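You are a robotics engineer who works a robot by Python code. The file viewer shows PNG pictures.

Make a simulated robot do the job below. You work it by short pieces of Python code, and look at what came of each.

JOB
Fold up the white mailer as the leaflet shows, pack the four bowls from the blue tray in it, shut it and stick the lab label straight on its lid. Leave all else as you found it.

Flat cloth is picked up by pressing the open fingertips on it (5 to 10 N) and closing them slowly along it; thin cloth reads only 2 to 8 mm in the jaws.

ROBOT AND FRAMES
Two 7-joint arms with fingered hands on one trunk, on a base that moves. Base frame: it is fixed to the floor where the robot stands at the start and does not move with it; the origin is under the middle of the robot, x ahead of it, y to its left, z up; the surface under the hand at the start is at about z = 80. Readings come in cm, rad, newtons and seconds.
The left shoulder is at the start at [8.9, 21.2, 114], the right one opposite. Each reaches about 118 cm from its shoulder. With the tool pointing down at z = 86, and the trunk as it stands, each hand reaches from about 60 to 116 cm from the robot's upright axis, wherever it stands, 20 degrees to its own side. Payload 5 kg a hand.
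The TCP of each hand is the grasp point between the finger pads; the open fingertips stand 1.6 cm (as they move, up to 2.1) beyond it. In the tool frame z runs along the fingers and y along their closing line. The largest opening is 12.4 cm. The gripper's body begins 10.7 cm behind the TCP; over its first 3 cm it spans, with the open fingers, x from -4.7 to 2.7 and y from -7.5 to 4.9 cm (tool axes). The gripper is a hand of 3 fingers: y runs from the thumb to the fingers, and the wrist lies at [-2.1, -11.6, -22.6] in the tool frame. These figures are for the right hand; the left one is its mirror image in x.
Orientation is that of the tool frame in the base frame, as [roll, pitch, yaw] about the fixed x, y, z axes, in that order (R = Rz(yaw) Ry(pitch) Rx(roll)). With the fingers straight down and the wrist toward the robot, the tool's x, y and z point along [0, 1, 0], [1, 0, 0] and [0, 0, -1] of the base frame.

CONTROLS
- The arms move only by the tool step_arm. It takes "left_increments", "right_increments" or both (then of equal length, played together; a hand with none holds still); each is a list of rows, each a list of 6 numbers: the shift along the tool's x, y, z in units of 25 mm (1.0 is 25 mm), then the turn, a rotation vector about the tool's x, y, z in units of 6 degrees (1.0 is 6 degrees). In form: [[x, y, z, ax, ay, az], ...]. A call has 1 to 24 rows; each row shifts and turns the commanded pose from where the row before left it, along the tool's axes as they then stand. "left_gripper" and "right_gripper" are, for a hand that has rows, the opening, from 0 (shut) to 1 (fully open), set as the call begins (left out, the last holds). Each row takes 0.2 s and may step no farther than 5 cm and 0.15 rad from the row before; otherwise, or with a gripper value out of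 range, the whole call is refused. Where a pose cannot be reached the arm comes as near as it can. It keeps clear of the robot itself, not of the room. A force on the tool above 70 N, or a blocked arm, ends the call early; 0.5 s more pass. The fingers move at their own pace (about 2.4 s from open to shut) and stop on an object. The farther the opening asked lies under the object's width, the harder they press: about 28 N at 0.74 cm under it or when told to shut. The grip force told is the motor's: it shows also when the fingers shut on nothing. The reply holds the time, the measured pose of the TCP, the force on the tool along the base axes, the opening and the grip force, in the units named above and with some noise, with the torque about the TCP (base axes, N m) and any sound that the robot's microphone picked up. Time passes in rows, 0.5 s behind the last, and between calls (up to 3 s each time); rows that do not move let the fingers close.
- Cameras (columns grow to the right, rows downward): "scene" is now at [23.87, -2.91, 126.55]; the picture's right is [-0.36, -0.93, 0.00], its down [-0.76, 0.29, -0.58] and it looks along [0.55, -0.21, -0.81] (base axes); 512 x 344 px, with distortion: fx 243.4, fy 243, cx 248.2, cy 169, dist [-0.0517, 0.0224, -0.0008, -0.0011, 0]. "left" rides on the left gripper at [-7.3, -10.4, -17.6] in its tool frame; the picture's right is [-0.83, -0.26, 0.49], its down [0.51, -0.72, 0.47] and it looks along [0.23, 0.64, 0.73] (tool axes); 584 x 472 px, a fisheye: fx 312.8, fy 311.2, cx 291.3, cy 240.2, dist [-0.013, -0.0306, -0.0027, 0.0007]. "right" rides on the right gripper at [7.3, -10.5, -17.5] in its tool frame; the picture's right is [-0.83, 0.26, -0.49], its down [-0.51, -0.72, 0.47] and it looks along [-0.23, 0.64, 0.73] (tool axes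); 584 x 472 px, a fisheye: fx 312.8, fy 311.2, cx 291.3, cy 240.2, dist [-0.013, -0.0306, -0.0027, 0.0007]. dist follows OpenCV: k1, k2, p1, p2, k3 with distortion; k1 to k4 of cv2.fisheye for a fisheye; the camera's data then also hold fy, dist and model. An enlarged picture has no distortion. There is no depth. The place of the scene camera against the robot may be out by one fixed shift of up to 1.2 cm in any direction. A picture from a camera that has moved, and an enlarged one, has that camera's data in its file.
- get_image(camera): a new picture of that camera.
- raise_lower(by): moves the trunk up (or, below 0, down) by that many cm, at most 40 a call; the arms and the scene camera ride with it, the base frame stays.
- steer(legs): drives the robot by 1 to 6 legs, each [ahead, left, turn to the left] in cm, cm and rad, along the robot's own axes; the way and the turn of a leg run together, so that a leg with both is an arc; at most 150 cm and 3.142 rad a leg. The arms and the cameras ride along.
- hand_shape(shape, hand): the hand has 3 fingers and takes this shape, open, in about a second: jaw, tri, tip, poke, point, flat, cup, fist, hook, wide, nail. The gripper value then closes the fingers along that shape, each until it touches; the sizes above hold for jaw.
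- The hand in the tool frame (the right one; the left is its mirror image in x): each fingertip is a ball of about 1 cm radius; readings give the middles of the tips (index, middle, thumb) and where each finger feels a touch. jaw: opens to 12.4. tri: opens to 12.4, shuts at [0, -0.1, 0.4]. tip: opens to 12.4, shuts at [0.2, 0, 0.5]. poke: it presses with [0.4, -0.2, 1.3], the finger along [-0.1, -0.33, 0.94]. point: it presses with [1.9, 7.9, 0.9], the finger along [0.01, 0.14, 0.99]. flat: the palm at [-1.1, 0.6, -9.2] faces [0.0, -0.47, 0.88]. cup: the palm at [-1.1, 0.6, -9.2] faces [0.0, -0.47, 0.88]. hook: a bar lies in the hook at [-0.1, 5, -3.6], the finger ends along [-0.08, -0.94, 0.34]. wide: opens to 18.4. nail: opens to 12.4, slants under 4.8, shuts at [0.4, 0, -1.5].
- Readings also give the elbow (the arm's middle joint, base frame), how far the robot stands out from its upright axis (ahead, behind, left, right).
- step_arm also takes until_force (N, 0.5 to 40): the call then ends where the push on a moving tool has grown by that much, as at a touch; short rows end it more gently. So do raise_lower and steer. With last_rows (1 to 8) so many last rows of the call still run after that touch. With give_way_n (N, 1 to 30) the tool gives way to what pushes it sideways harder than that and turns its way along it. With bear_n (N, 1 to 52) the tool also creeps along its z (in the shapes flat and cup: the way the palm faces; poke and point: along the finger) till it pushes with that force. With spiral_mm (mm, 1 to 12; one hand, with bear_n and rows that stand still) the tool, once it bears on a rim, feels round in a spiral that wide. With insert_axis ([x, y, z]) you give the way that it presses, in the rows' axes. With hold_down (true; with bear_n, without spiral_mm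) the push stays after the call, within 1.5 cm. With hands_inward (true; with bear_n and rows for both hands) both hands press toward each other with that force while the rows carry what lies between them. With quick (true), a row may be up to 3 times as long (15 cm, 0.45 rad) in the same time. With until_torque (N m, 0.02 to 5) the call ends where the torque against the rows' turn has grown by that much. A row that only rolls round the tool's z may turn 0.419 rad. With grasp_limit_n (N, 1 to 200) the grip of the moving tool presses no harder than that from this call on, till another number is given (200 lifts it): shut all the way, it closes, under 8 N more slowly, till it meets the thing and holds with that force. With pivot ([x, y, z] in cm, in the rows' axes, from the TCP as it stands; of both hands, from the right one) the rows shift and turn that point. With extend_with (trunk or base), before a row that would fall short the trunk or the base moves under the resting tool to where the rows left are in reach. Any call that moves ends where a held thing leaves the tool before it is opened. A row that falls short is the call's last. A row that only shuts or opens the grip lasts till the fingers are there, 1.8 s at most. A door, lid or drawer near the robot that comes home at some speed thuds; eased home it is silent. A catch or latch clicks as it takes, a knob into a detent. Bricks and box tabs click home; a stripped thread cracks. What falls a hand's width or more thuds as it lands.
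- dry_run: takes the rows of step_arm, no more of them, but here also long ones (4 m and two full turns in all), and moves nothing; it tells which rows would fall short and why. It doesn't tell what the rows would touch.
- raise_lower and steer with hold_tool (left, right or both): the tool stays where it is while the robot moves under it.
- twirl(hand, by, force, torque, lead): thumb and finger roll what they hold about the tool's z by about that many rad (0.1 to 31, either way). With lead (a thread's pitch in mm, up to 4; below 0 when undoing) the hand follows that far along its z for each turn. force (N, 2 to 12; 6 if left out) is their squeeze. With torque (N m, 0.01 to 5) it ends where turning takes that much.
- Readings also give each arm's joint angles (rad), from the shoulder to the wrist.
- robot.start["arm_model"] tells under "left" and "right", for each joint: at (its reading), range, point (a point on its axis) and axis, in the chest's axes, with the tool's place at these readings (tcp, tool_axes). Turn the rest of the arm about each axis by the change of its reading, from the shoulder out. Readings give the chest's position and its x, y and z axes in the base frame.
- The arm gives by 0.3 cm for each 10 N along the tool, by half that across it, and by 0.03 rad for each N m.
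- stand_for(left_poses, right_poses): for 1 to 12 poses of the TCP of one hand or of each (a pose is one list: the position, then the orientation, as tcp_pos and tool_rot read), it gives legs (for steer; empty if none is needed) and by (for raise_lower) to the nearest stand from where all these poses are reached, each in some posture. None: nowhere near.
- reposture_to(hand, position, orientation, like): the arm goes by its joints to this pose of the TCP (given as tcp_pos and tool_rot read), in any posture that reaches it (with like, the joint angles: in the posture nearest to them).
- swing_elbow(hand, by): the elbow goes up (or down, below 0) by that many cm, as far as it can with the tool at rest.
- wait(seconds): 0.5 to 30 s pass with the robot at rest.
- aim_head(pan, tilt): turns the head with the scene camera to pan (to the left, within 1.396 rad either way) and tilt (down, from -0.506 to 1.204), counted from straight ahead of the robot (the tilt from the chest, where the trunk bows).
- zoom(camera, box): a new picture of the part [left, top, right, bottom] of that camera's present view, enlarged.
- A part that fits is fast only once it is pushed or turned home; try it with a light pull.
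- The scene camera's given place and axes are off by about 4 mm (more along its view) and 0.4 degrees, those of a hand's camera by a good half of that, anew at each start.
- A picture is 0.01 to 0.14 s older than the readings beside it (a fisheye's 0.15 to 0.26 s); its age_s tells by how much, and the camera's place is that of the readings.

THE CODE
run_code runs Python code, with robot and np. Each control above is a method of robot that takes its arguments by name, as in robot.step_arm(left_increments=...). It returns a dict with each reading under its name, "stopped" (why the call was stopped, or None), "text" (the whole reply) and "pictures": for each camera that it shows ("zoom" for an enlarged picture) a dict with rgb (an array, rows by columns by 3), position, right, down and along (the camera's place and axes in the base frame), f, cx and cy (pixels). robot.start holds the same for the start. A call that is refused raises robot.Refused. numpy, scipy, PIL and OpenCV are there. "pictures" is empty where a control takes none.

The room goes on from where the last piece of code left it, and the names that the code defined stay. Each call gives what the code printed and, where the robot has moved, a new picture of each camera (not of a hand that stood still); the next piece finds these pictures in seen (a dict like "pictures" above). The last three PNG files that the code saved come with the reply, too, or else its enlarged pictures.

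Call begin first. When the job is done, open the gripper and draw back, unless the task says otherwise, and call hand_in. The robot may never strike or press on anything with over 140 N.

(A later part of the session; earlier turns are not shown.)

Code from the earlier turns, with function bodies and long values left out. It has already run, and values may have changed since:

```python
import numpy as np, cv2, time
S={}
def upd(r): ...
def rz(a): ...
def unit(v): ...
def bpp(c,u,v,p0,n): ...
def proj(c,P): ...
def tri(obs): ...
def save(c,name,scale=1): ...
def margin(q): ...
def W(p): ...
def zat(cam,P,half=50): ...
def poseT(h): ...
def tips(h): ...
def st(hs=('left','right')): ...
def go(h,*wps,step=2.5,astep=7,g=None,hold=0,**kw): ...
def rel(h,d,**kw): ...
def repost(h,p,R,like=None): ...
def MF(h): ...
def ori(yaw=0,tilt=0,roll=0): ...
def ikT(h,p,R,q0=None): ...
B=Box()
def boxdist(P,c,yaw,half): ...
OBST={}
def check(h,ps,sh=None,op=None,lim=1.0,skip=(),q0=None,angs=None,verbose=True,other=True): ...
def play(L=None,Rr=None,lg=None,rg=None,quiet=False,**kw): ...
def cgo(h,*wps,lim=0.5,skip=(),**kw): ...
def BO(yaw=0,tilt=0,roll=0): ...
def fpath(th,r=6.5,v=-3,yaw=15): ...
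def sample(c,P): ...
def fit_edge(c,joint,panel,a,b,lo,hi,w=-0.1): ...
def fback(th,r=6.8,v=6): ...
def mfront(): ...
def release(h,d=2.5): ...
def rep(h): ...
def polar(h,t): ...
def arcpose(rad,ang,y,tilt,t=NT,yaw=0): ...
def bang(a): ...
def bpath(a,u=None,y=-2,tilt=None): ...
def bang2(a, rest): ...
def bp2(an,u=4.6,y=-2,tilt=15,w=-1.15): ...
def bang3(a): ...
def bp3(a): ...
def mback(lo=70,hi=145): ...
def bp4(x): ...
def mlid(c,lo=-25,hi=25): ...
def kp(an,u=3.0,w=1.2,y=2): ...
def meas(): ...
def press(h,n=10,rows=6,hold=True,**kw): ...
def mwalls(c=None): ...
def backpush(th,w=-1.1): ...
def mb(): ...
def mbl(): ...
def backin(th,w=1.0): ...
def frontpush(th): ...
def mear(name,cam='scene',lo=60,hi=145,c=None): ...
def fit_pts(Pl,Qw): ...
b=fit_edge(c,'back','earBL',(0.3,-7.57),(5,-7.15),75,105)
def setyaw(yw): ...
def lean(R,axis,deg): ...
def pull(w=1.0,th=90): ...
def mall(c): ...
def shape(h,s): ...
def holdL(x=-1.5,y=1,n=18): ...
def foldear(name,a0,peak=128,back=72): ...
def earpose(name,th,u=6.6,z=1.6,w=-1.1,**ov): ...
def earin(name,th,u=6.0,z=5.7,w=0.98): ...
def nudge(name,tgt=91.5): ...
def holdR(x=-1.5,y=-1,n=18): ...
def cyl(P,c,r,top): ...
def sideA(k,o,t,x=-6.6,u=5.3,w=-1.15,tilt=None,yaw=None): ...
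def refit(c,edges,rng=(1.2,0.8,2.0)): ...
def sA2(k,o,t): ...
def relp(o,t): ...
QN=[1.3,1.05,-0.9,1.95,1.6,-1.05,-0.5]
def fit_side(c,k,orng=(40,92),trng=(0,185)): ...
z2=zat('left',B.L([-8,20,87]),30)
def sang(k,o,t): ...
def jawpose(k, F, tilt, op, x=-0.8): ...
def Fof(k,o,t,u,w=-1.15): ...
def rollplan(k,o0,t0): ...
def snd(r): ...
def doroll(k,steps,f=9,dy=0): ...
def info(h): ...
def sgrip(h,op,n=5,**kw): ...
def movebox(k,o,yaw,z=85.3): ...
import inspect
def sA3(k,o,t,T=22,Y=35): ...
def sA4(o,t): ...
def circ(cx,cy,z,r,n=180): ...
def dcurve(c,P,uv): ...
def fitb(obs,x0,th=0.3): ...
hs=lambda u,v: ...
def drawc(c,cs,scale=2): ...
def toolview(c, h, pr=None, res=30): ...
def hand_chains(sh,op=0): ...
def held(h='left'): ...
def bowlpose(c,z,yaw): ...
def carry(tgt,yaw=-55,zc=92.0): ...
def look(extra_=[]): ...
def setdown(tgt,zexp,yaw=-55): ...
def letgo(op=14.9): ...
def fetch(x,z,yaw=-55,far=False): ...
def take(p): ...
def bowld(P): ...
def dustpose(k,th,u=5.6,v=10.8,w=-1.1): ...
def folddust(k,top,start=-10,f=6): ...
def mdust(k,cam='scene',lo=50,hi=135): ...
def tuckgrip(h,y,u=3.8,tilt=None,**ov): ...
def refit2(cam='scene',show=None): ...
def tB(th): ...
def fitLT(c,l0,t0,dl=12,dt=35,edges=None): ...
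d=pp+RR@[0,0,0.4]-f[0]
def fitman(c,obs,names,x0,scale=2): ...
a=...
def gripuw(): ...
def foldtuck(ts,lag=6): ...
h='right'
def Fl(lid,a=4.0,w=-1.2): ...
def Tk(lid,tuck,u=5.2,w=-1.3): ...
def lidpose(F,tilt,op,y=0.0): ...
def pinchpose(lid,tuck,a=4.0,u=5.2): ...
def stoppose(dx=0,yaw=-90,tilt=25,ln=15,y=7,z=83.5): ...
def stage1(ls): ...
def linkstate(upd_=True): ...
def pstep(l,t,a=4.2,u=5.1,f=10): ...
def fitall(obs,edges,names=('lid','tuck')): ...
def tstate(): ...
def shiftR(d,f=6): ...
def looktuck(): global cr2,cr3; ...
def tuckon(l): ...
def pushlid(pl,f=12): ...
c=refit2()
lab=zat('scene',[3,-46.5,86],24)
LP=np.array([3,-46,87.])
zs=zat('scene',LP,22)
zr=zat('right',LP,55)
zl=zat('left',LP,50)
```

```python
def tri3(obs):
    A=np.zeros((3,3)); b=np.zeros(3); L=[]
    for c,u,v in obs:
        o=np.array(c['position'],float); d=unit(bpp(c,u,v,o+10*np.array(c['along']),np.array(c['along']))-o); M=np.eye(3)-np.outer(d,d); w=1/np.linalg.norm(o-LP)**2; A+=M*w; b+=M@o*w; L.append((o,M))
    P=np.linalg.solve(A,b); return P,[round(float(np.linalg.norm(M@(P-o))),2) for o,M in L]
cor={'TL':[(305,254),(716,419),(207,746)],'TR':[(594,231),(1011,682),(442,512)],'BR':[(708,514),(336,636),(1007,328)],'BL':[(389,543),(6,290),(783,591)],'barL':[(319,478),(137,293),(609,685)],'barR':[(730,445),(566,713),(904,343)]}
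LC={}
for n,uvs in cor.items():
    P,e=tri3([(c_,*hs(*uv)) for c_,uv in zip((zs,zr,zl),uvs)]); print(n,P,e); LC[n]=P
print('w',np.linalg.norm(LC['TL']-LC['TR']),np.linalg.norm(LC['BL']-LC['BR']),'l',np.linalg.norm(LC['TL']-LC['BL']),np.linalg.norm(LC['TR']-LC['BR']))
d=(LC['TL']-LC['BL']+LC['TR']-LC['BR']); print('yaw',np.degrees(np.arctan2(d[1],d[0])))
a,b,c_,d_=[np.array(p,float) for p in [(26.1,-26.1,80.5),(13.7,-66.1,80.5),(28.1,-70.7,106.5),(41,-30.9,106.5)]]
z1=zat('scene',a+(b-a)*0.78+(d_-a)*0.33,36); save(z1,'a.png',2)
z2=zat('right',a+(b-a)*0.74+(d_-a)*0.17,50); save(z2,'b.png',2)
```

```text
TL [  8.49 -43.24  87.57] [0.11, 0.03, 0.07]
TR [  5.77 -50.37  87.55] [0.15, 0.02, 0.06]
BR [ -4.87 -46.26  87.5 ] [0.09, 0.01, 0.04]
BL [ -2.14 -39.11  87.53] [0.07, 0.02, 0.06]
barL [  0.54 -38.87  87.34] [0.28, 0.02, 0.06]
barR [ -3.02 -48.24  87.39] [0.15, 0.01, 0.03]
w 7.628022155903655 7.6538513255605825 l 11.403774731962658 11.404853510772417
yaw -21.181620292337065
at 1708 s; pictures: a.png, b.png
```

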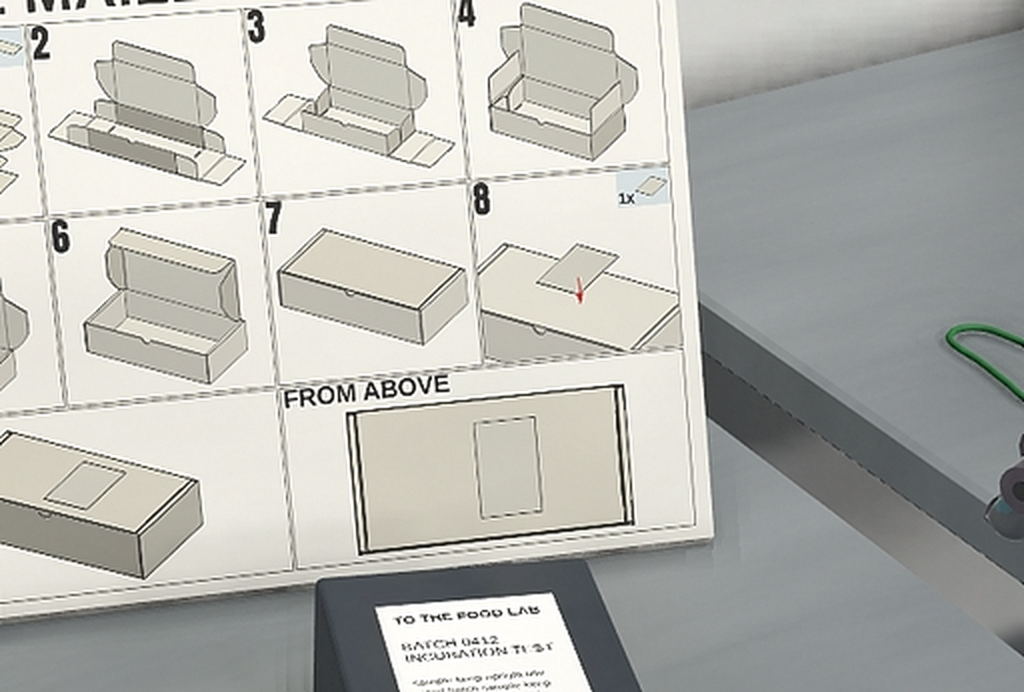

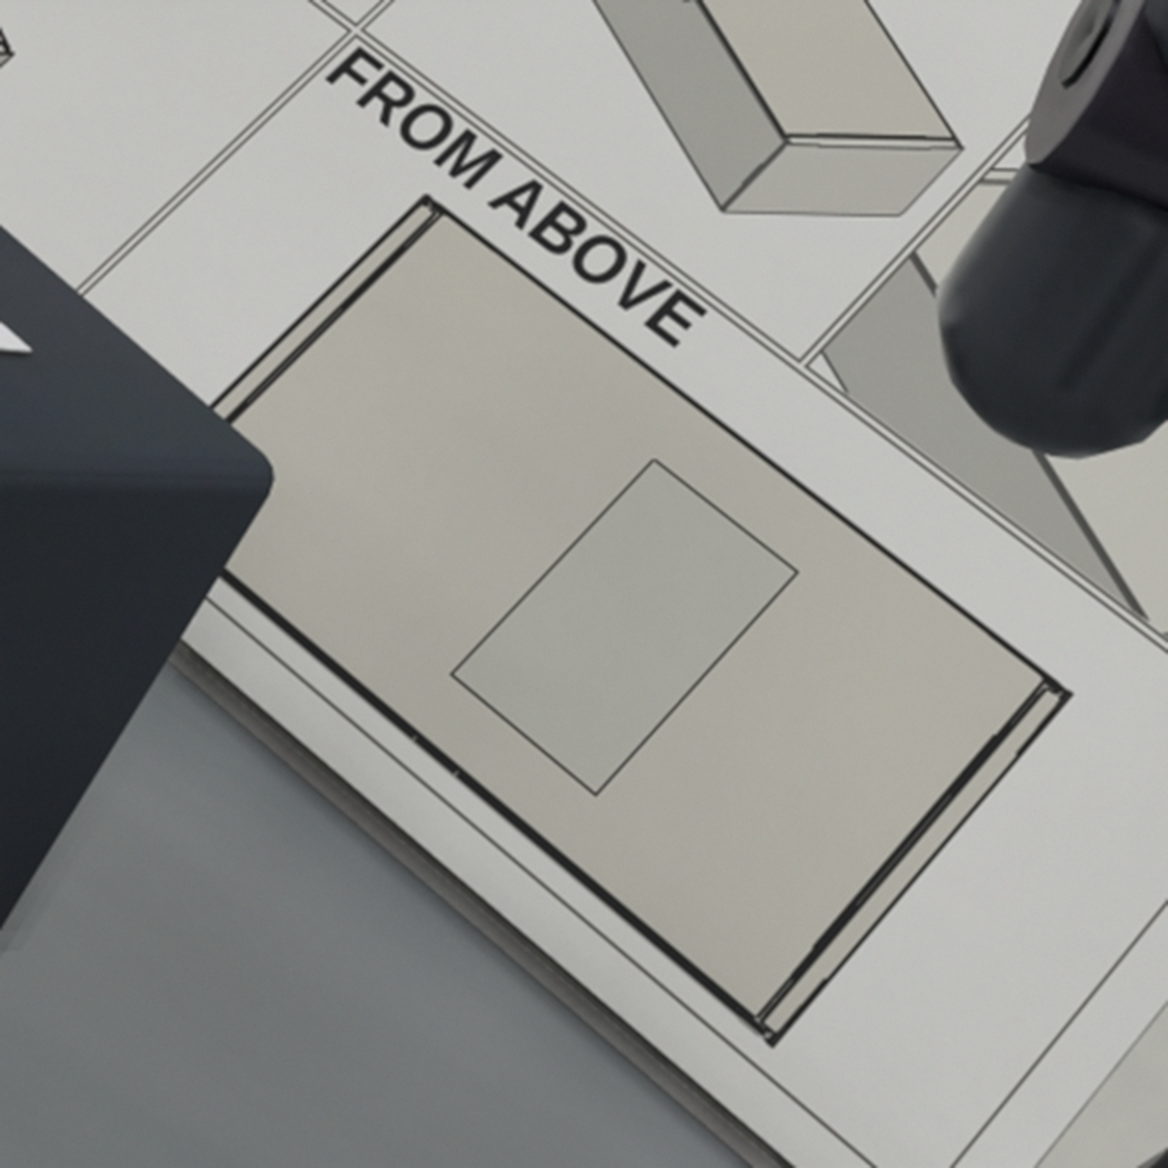

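```python
src=np.float32([(346,412),(623,385),(634,524),(359,554)]); dst=np.float32([(8.67,17.4),(8.67,-17.4),(-8.67,-17.4),(-8.67,17.4)])
Hm=cv2.getPerspectiveTransform(src,dst); lp=cv2.perspectiveTransform(np.float32([[(474,423),(535,416),(543,512),(481,519)]]),Hm)[0]; print(lp.round(2),lp.mean(0))
LYAW=-21.2; LE=(LC['BL']+LC['BR'])/2; LU=rz(LYAW)@np.array([1.,0,0]); LV=rz(LYAW)@np.array([0,1.,0]); LE[2]=87.5
blkc=LE+LU*(3.2+5.6); blkc[2]=83.72
OBST['block']=lambda P: boxdist(P,blkc,LYAW,[5.6,6.05,3.72])+1.5
OBST['bar']=lambda P: boxdist(P,LE+LU*2.85-[0,0,0.17],LYAW,[0.45,5.0,0.15])+1.5
def labgrip(tilt,yaw,d=1.5,back=0):
    R=ori(yaw,tilt); return (LE+LU*d+LV*0.2-R@np.array([0,-0.03,0.43+back]),R)
for tilt,yaw in [(80,0),(78,-5),(75,-10),(75,-21),(72,-15),(70,-21)]:
    pr=labgrip(tilt,yaw); q,ok=ikT('right',*pr,np.array(QN))
    w0=check('right',[pr],sh='jaw',op=0.05,q0=q,lim=2.0,verbose=False,other=False)[1]; w1=check('right',[pr],sh='jaw',op=2.5,q0=q,lim=1.0,verbose=False,other=False)[1]
    print(tilt,yaw,ok,q,'%.2f'%margin(q),{k_:v[0] for k_,v in w0.items()},{k_:v[0] for k_,v in w1.items()})
```

```text
[[ 5.81  1.77]
 [ 5.93 -5.94]
 [-5.96 -5.94]
 [-6.01  1.92]] [-0.06 -2.05]
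80 0 True [ 0.64  0.99 -0.8   1.51  1.37  1.   -0.4 ] 1.00 {'index-block': 1.1, 'index-bar': 0.4, 'middle-block': 0.4, 'middle-bar': 0.0, 'thumb-block': 0.9, 'thumb-bar': 0.3, 'wrist-table': 0.7} {'wrist-table': 0.7}
78 -5 True [ 0.49  0.87 -0.52  1.56  1.34  0.85 -0.53] 0.95 {'index-block': 1.0, 'index-bar': 0.3, 'middle-block': 0.4, 'middle-bar': 0.0, 'thumb-block': 0.9, 'thumb-bar': 0.3, 'wrist-table': 1.3, 'cam-table': 1.7} {}
75 -10 True [ 0.35  0.41  0.07  1.62  0.73  0.38 -0.34] 0.81 {'index-block': 0.9, 'index-bar': 0.2, 'middle-block': 0.5, 'middle-bar': 0.0, 'thumb-block': 1.0, 'thumb-bar': 0.4, 'cam-table': 1.4} {}
75 -21 True [ 0.44 -0.01  0.39  1.65 -0.14  0.27  0.12] 0.39 {'index-block': 0.7, 'index-bar': 0.1, 'middle-block': 0.7, 'middle-bar': 0.1, 'thumb-block': 1.0, 'thumb-bar': 0.4, 'wrist-table': 1.8, 'cam-table': -0.5} {'cam-table': -0.5}
72 -15 True [0.39 0.15 0.28 1.67 0.1  0.2  0.05] 0.55 {'index-block': 0.8, 'index-bar': 0.2, 'middle-block': 0.6, 'middle-bar': 0.0, 'thumb-block': 1.0, 'thumb-bar': 0.4, 'cam-table': 1.4} {}
70 -21 True [ 0.44 -0.02  0.39  1.7  -0.3   0.14  0.27] 0.38 {'index-block': 0.7, 'index-bar': 0.1, 'middle-block': 0.7, 'middle-bar': 0.1, 'thumb-block': 1.1, 'thumb-bar': 0.4, 'cam-table': 1.3} {}
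at 1708 s; pictures: none, as the robot has not moved
```

```python
h='right'
r=repost(h,np.array([-18,-45,100.]),ori(-10,55),like=[0.6,0.8,-0.5,1.7,1.0,0.3,-0.3]); st(h); print(S['right_joint angles'])
sgrip(h,3.0,n=5); print(S['right_fingertips'])
pg=labgrip(76,-10,d=1.5)
fw=rz(-10)@np.array([1.,0,0])
cgo(h,(pg[0]-fw*6+[0,0,4],pg[1]),(pg[0]-fw*4,pg[1]),lim=0.8,quiet=True,step=1.5,hold=2); st(h)
def labpoly(): return np.array([LC[n] for n in ('TL','TR','BR','BL')])
def seelab(P=None,extra_=[]):
    P=labpoly() if P is None else P; ctr=P.mean(0)-[3,0,0]; out=[]
    for cam,half,nm in (('scene',26,'a.png'),('left',62,'b.png'),('right',110,'c.png')):
        c=zat(cam,ctr,half); out.append(c)
        im=drawc(c,[(np.vstack([np.linspace(a,b,6) for a,b in zip(P,np.roll(P,-1,0))]),(255,0,0))]+extra_)
        for t in tips('right'):
            uv=(proj(c,t)[0]+0.5)*2-0.5; cv2.circle(im,(int(uv[0]),int(uv[1])),4,(0,255,0),-1)
        save(im,nm)
    return out
cs3=seelab()
```

```text
R p [-18.01 -44.98  99.98] F [-0.14  0.37  0.3 ] op 5.56 g 0.1 dcmd [0. 0. 0.] 0.0deg mar 0.25 el [-79. -64. 117.]
[-0.396, 1.29, 0.262, 2.262, 2.309, 0.838, -1.154]
op 2.86 g 0.1 F [ 0.06 -0.06 -0.13] tips [[-48.98, 101.6], [-51.3, 101.65], [-49.38, 97.6]] []
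[[0.8, 2.45, 0.54], [-1.53, 2.52, 0.55], [0.0, -2.51, 0.42]]
R p [ -6.53 -42.21  87.81] F [ 0.05 -0.41 -0.5 ] op 2.86 g 0.1 dcmd [ 0.15 -0.06 -0.18] 0.2deg mar 0.83 el [-71. -53.  96.]
at 1722 s; pictures: scene, right, a.png, b.png, c.png
```

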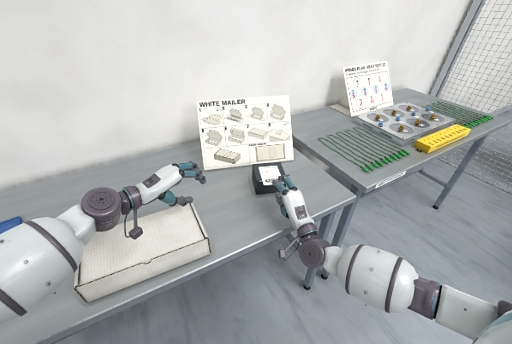

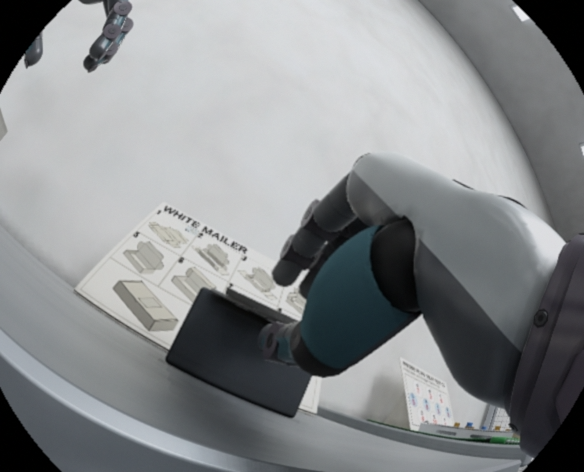

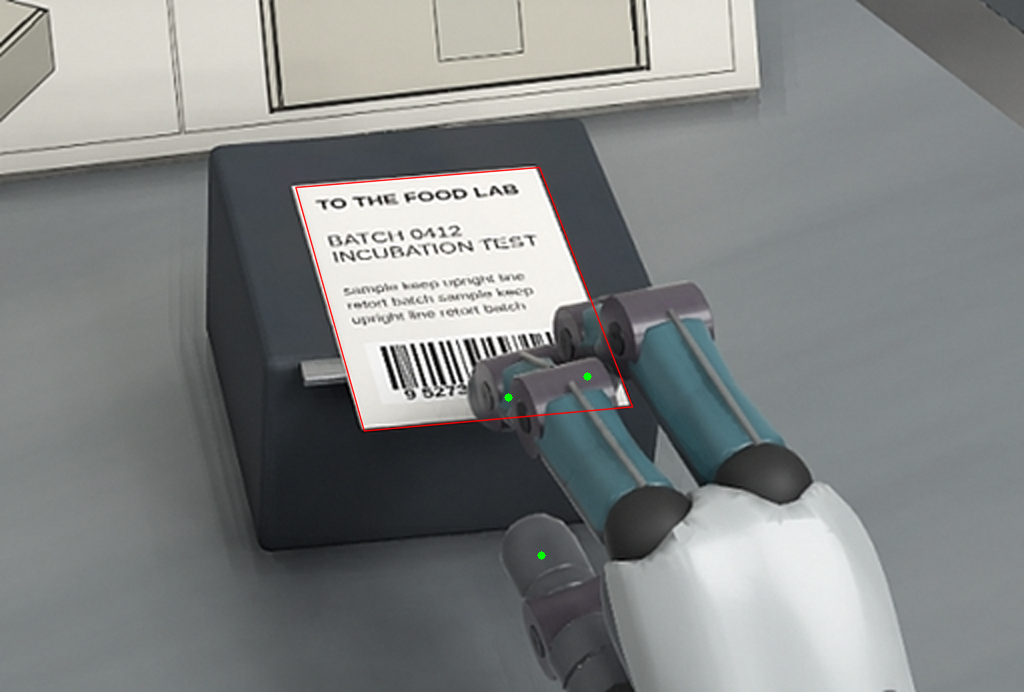

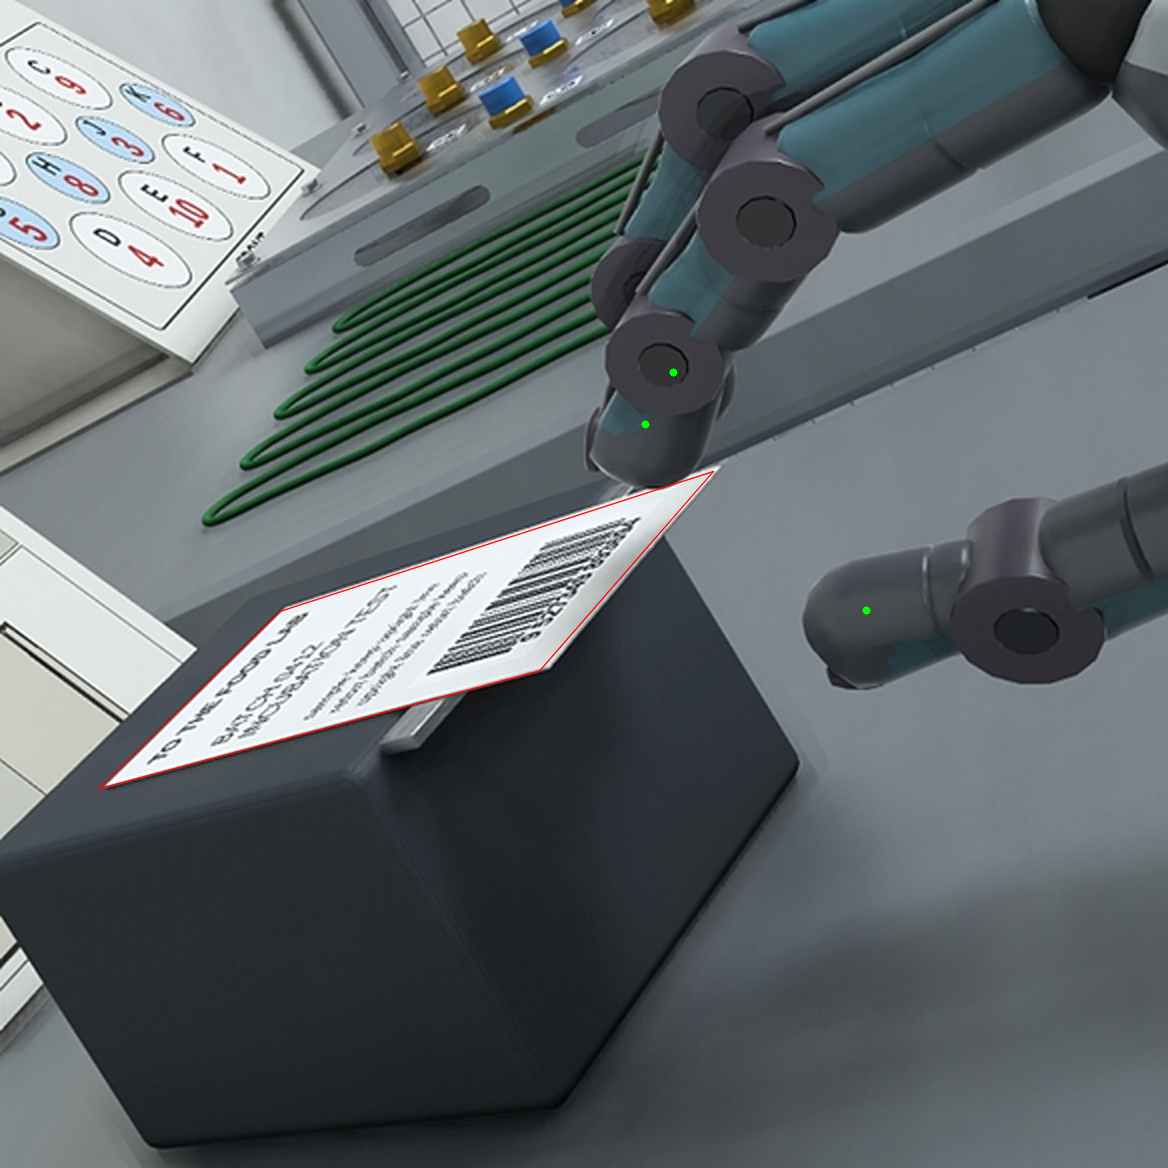

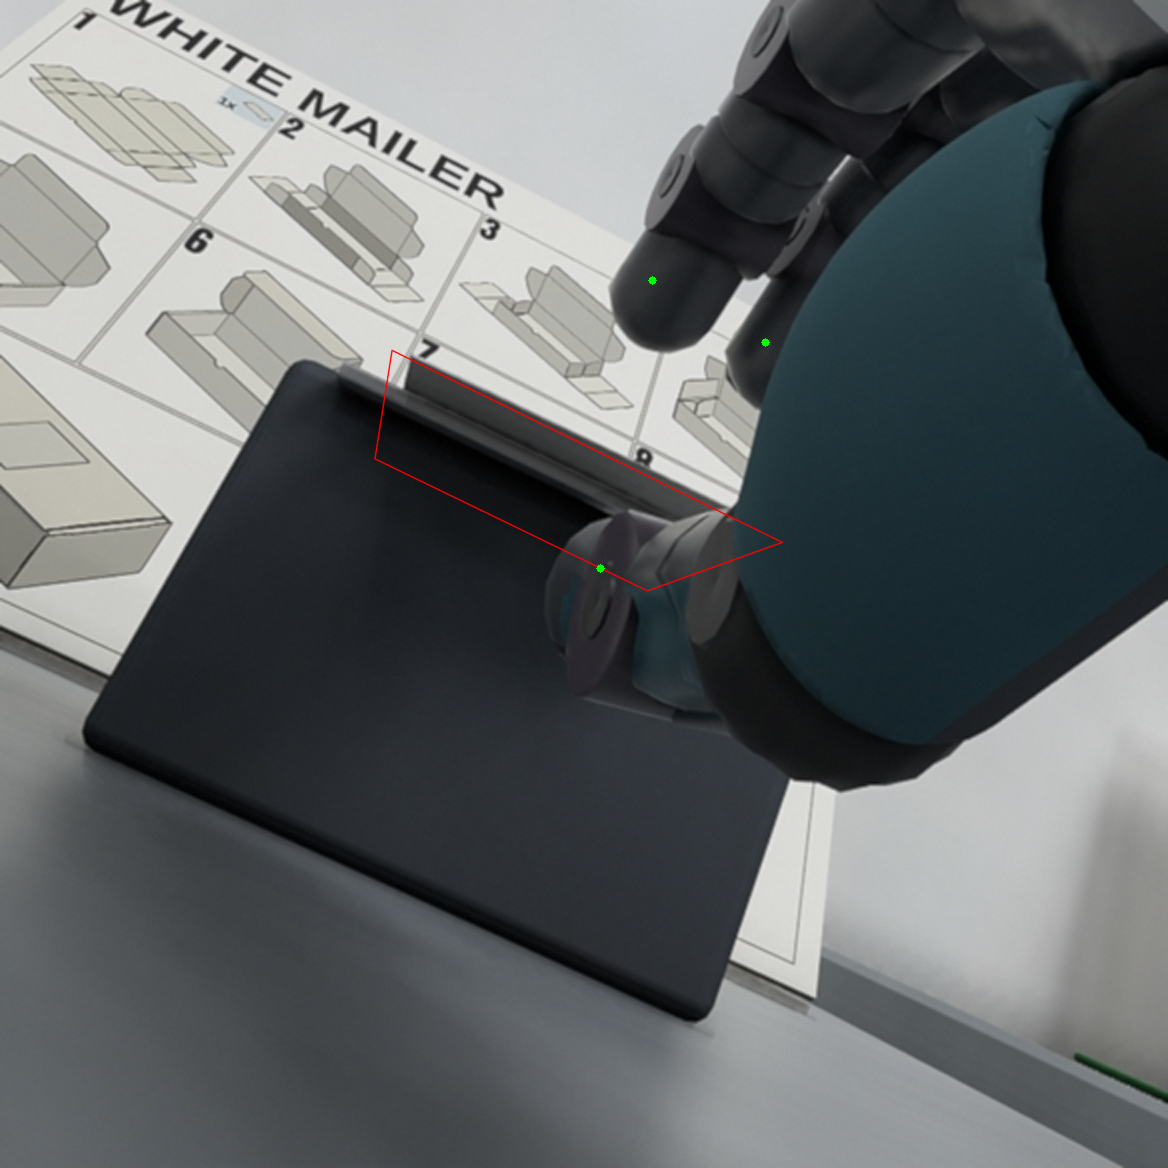

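```python
r=go(h,pg,step=0.5,until_force=3,hold=2,quiet=True); print(r['stopped'])
err=pg[0]-poseT(h)[0]; print(err)
sgrip(h,1.6,n=4); sgrip(h,0.8,n=4)
def labloc(P): return np.array([(P-LE)@LU,(P-LE)@LV,P[2]-LE[2]])
print(np.round([labloc(t) for t in tips(h)],2))
cs3=seelab()
```

```text
None
[ 0.05  0.01 -0.1 ]
op 1.52 g 0.0 F [0.03 0.02 0.15] tips [[-46.13, 89.28], [-48.48, 89.37], [-46.97, 85.79]] []
op 0.71 g 3.4 F [-0.02 -0.11  0.35] tips [[-46.17, 88.45], [-48.43, 88.88], [-46.75, 86.73]] [True, False, True]
[[ 1.52  0.99  0.95]
 [ 2.04 -1.22  1.38]
 [ 0.94  0.18 -0.77]]
at 1728 s; pictures: scene, right, a.png, b.png, c.png
```

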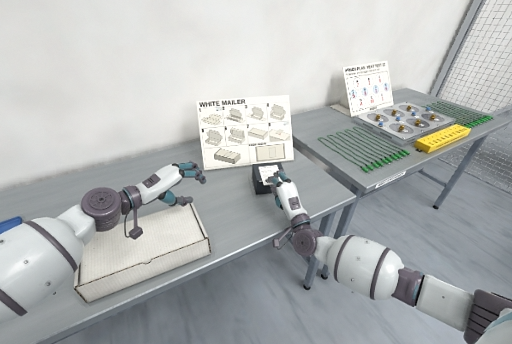

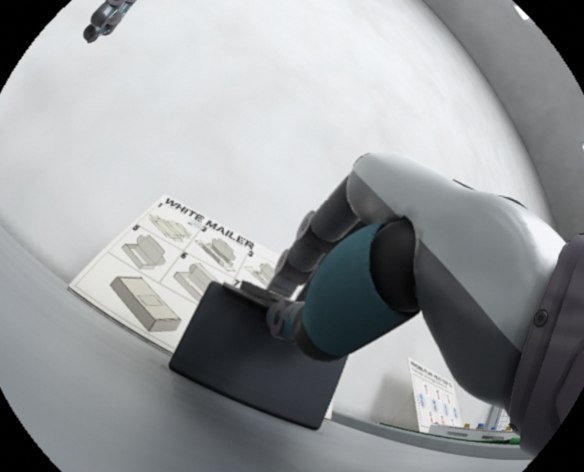

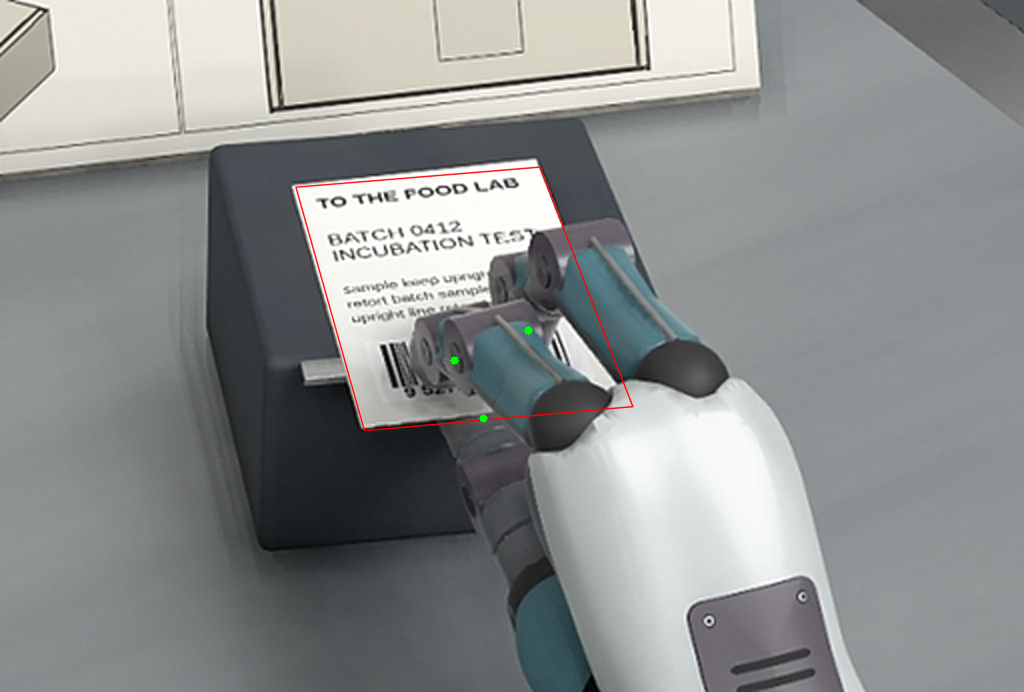

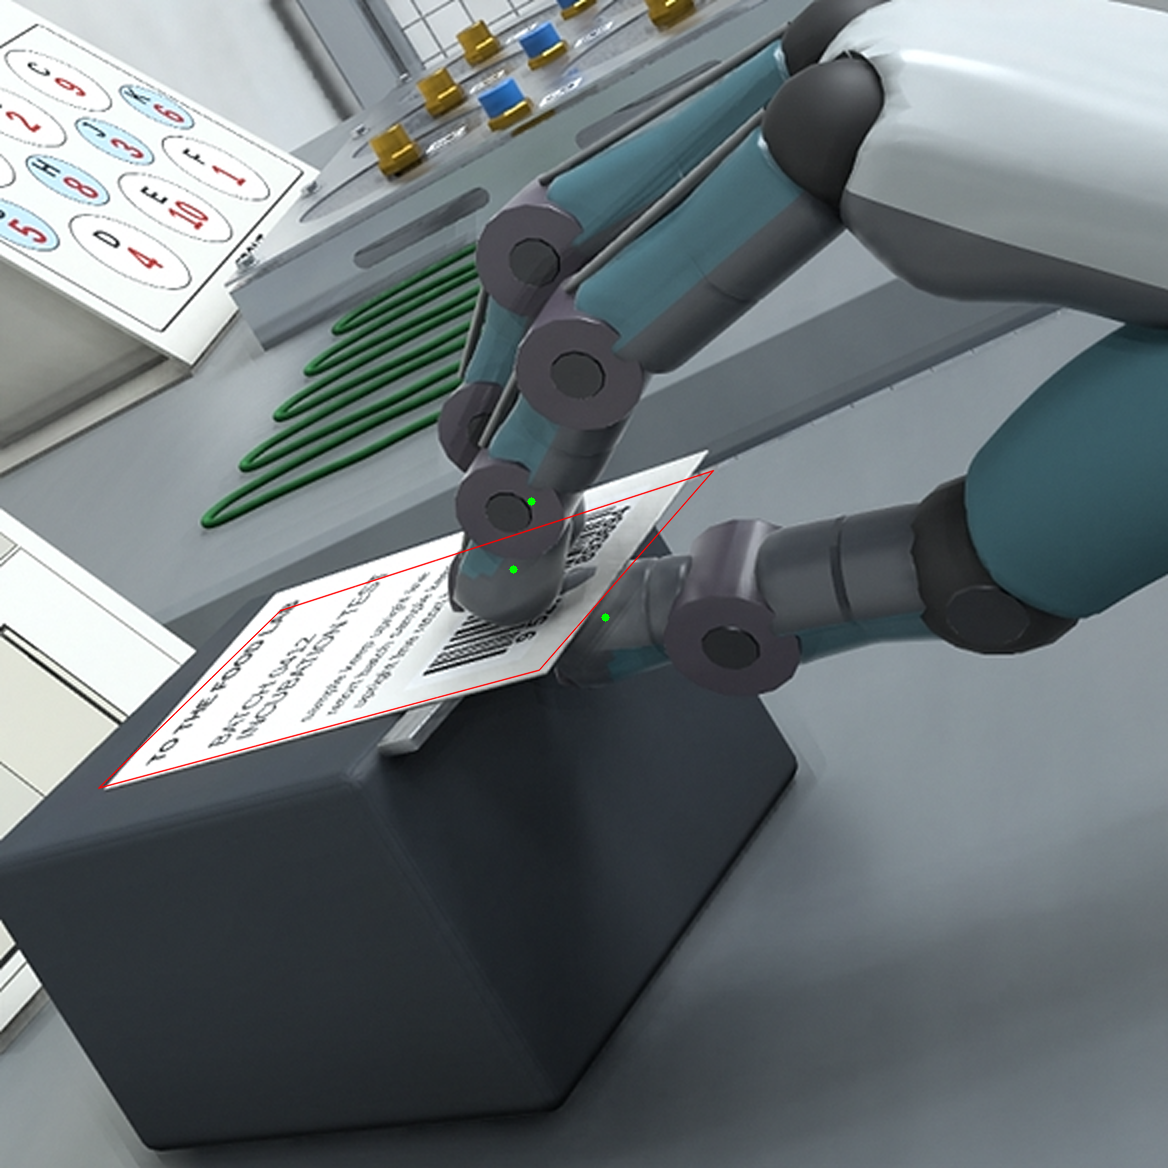

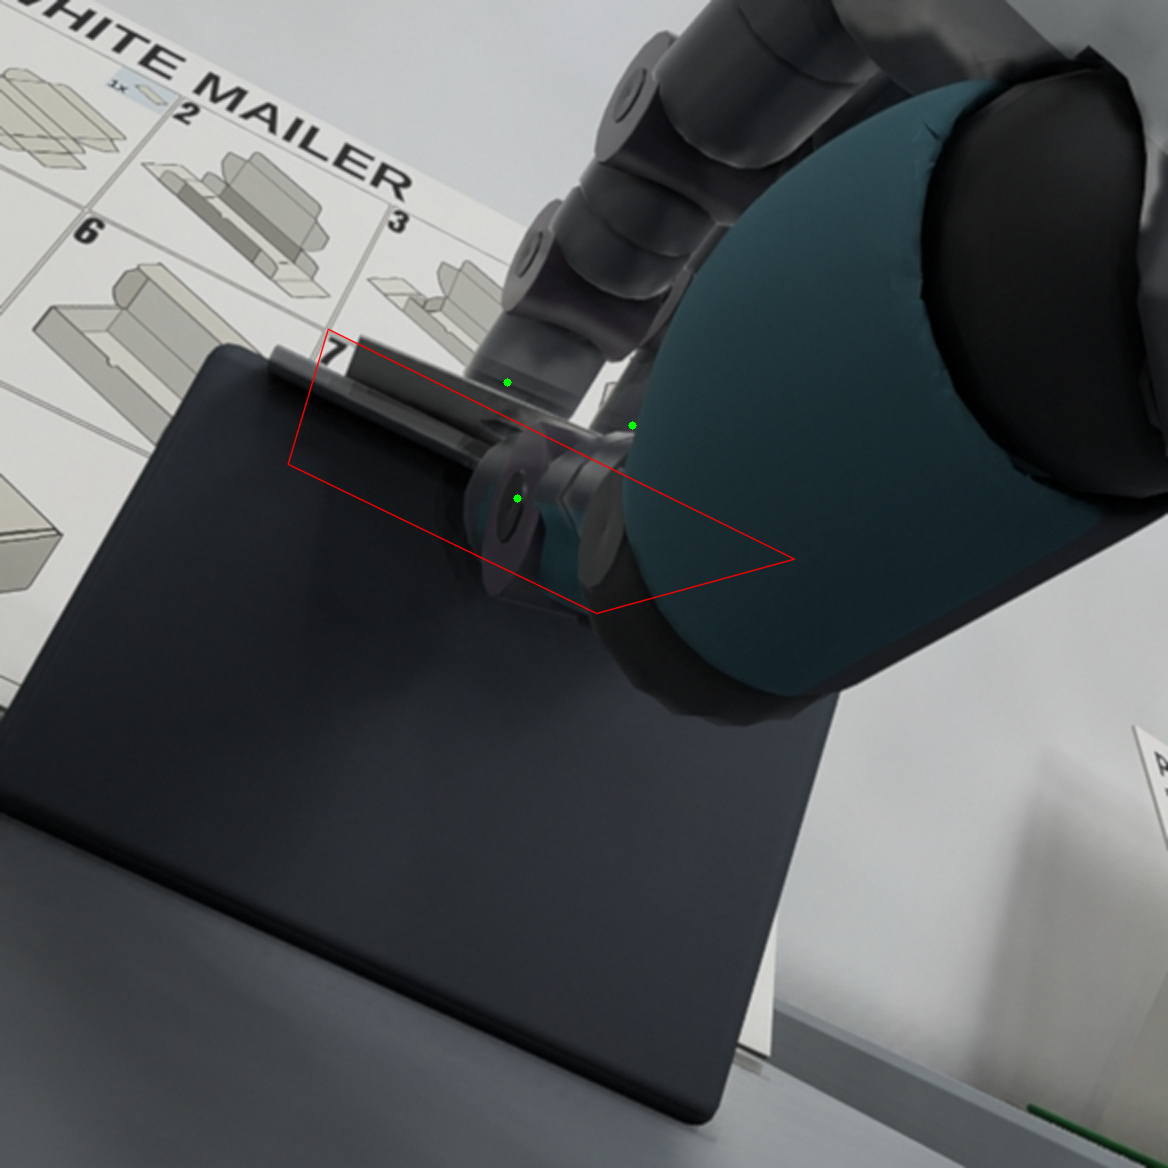

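```python
print(S.get('right_touch'))
sgrip(h,0.0,n=6,grasp_limit_n=8); print(S.get('right_touch')); print(np.round([labloc(t) for t in tips(h)],2))
for d in ([0,0,0.4],[0,0,0.5]):
    r=rel(h,np.array(d)-LU*0.2,step=0.2,hold=3,quiet=True); snd(r); print(r['stopped'],MF(h),S['right_opening'],S['right_grasp_force'],S.get('right_touch'))
cs3=seelab()
```

```text
[[0.79, 0.14, 0.63], None, [0.08, -0.13, 0.01]]
op 0.38 g 8.1 F [-0.14 -0.11  0.55] tips [[-46.11, 88.49], [-48.52, 88.72], [-46.7, 86.82]] [True, True, True]
[[0.74, 0.21, 0.56], [-1.67, 0.21, 0.56], [0.07, 0.01, -0.02]]
[[ 1.54  1.06  0.99]
 [ 1.93 -1.35  1.22]
 [ 1.13  0.3  -0.68]]
None [-0.4   0.01 -0.3 ] 0.32 8.0 [[0.92, 0.09, 0.66], [-1.65, 0.2, 0.61], [0.11, 0.06, 0.1]]
None [0.18 0.38 0.18] 0.32 7.9 [[0.79, 0.06, 0.51], [-1.64, 0.16, 0.6], [0.04, 0.0, 0.09]]
at 1732 s; pictures: scene, right, a.png, b.png, c.png
```

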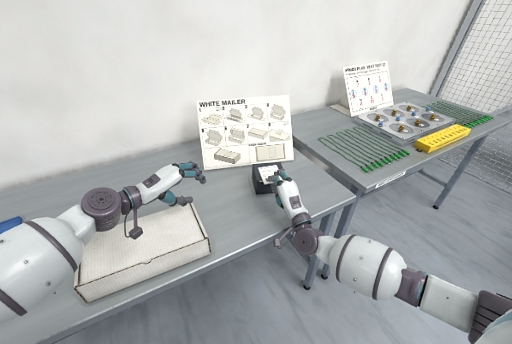

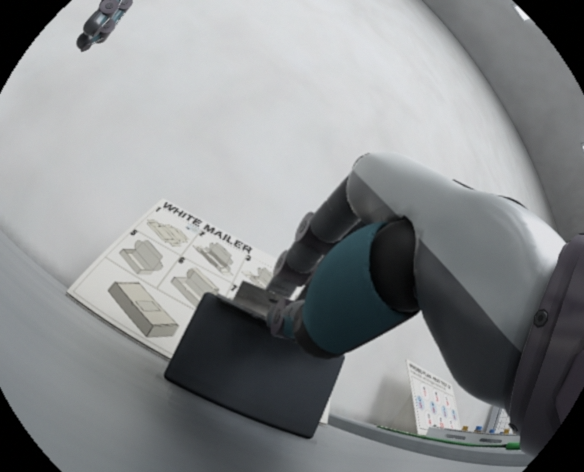

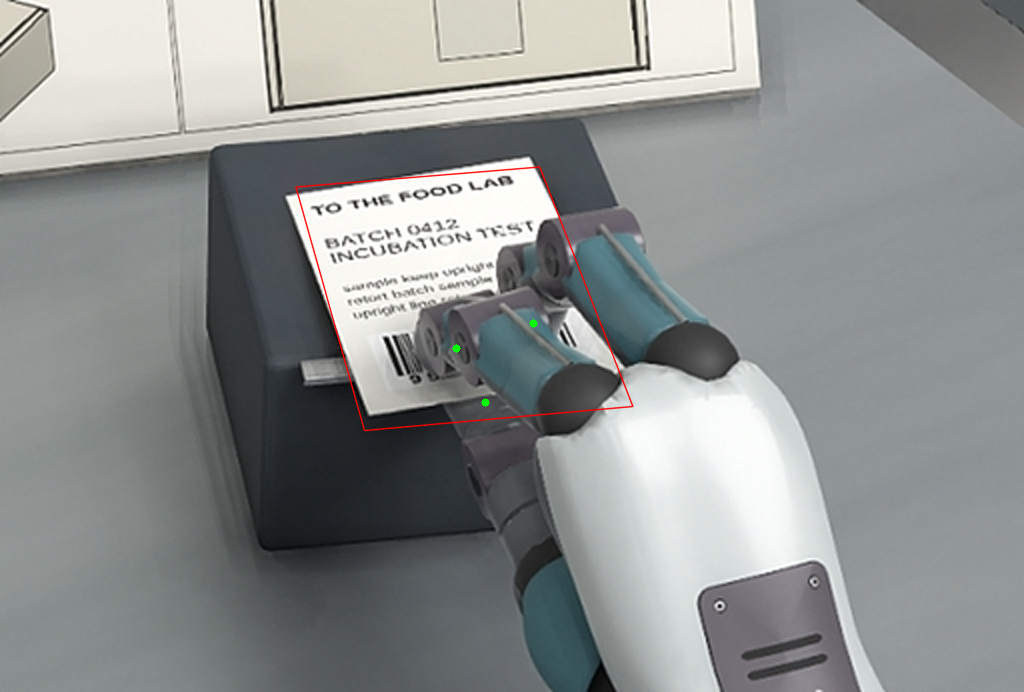

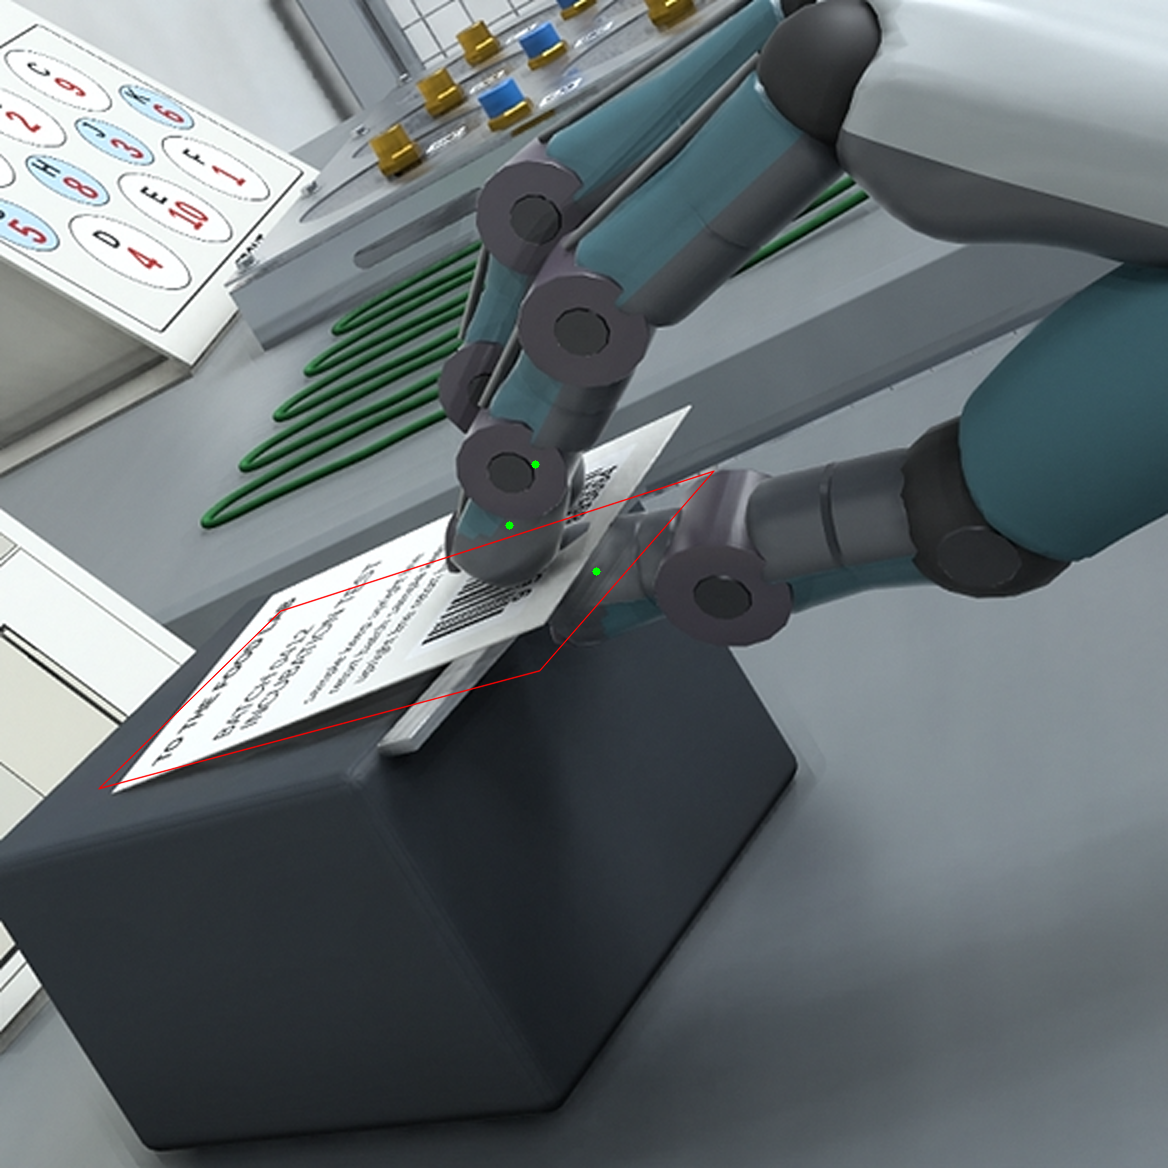

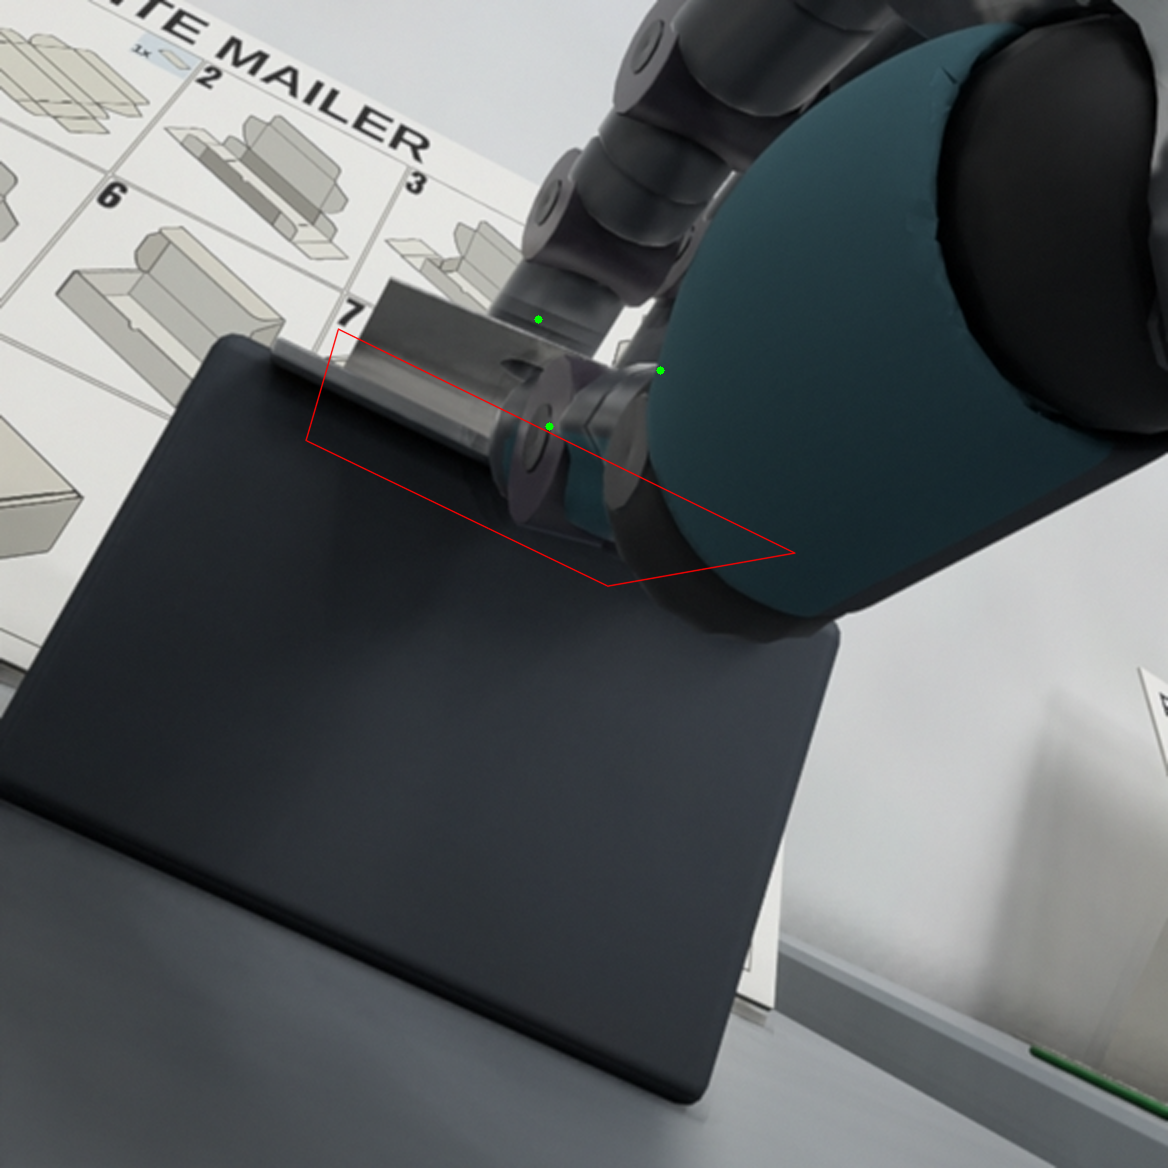

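```python
for d in (0.8,0.8,0.8,0.8,1.0):
    r=rel(h,np.array([0,0,d]),step=0.3,hold=2,quiet=True); snd(r); print(r['stopped'],MF(h),S['right_opening'],S['right_grasp_force'],S.get('right_touch'),S['right_fingertips'])
    if r['stopped']: break
cs3=seelab(labpoly()+[0,0,2.5])
```

```text
None [ 0.33 -0.1   0.16] 0.32 8.3 [[0.86, 0.05, 0.5], [-1.58, 0.25, 0.52], [0.14, -0.03, 0.22]] [[0.86, 0.81, 0.42], [-1.46, 1.07, 0.38], [0.19, -0.91, 0.17]]
None [ 0.73 -0.15 -0.44] 0.27 7.5 [[0.87, 0.04, 0.32], [-1.58, 0.18, 0.36], [0.04, 0.05, 0.2]] [[0.89, 0.82, 0.44], [-1.46, 1.07, 0.38], [0.19, -0.91, 0.17]]
None [-0.12  0.09  0.26] 0.27 7.8 [[0.78, 0.01, 0.38], [-1.62, 0.17, 0.43], [0.1, 0.04, 0.33]] [[0.89, 0.82, 0.44], [-1.46, 1.07, 0.38], [0.19, -0.91, 0.17]]
None [ 0.07  0.06 -0.21] 0.27 7.9 [[0.83, -0.01, 0.4], [-1.61, 0.21, 0.24], [0.1, 0.0, 0.23]] [[0.89, 0.82, 0.44], [-1.46, 1.07, 0.38], [0.19, -0.91, 0.17]]
None [ 0.21 -0.18  0.22] 0.27 7.9 [[0.75, 0.02, 0.39], [-1.61, 0.29, 0.28], [0.08, 0.04, 0.27]] [[0.89, 0.82, 0.44], [-1.46, 1.07, 0.38], [0.19, -0.91, 0.17]]
at 1738 s; pictures: scene, right, a.png, b.png, c.png
```

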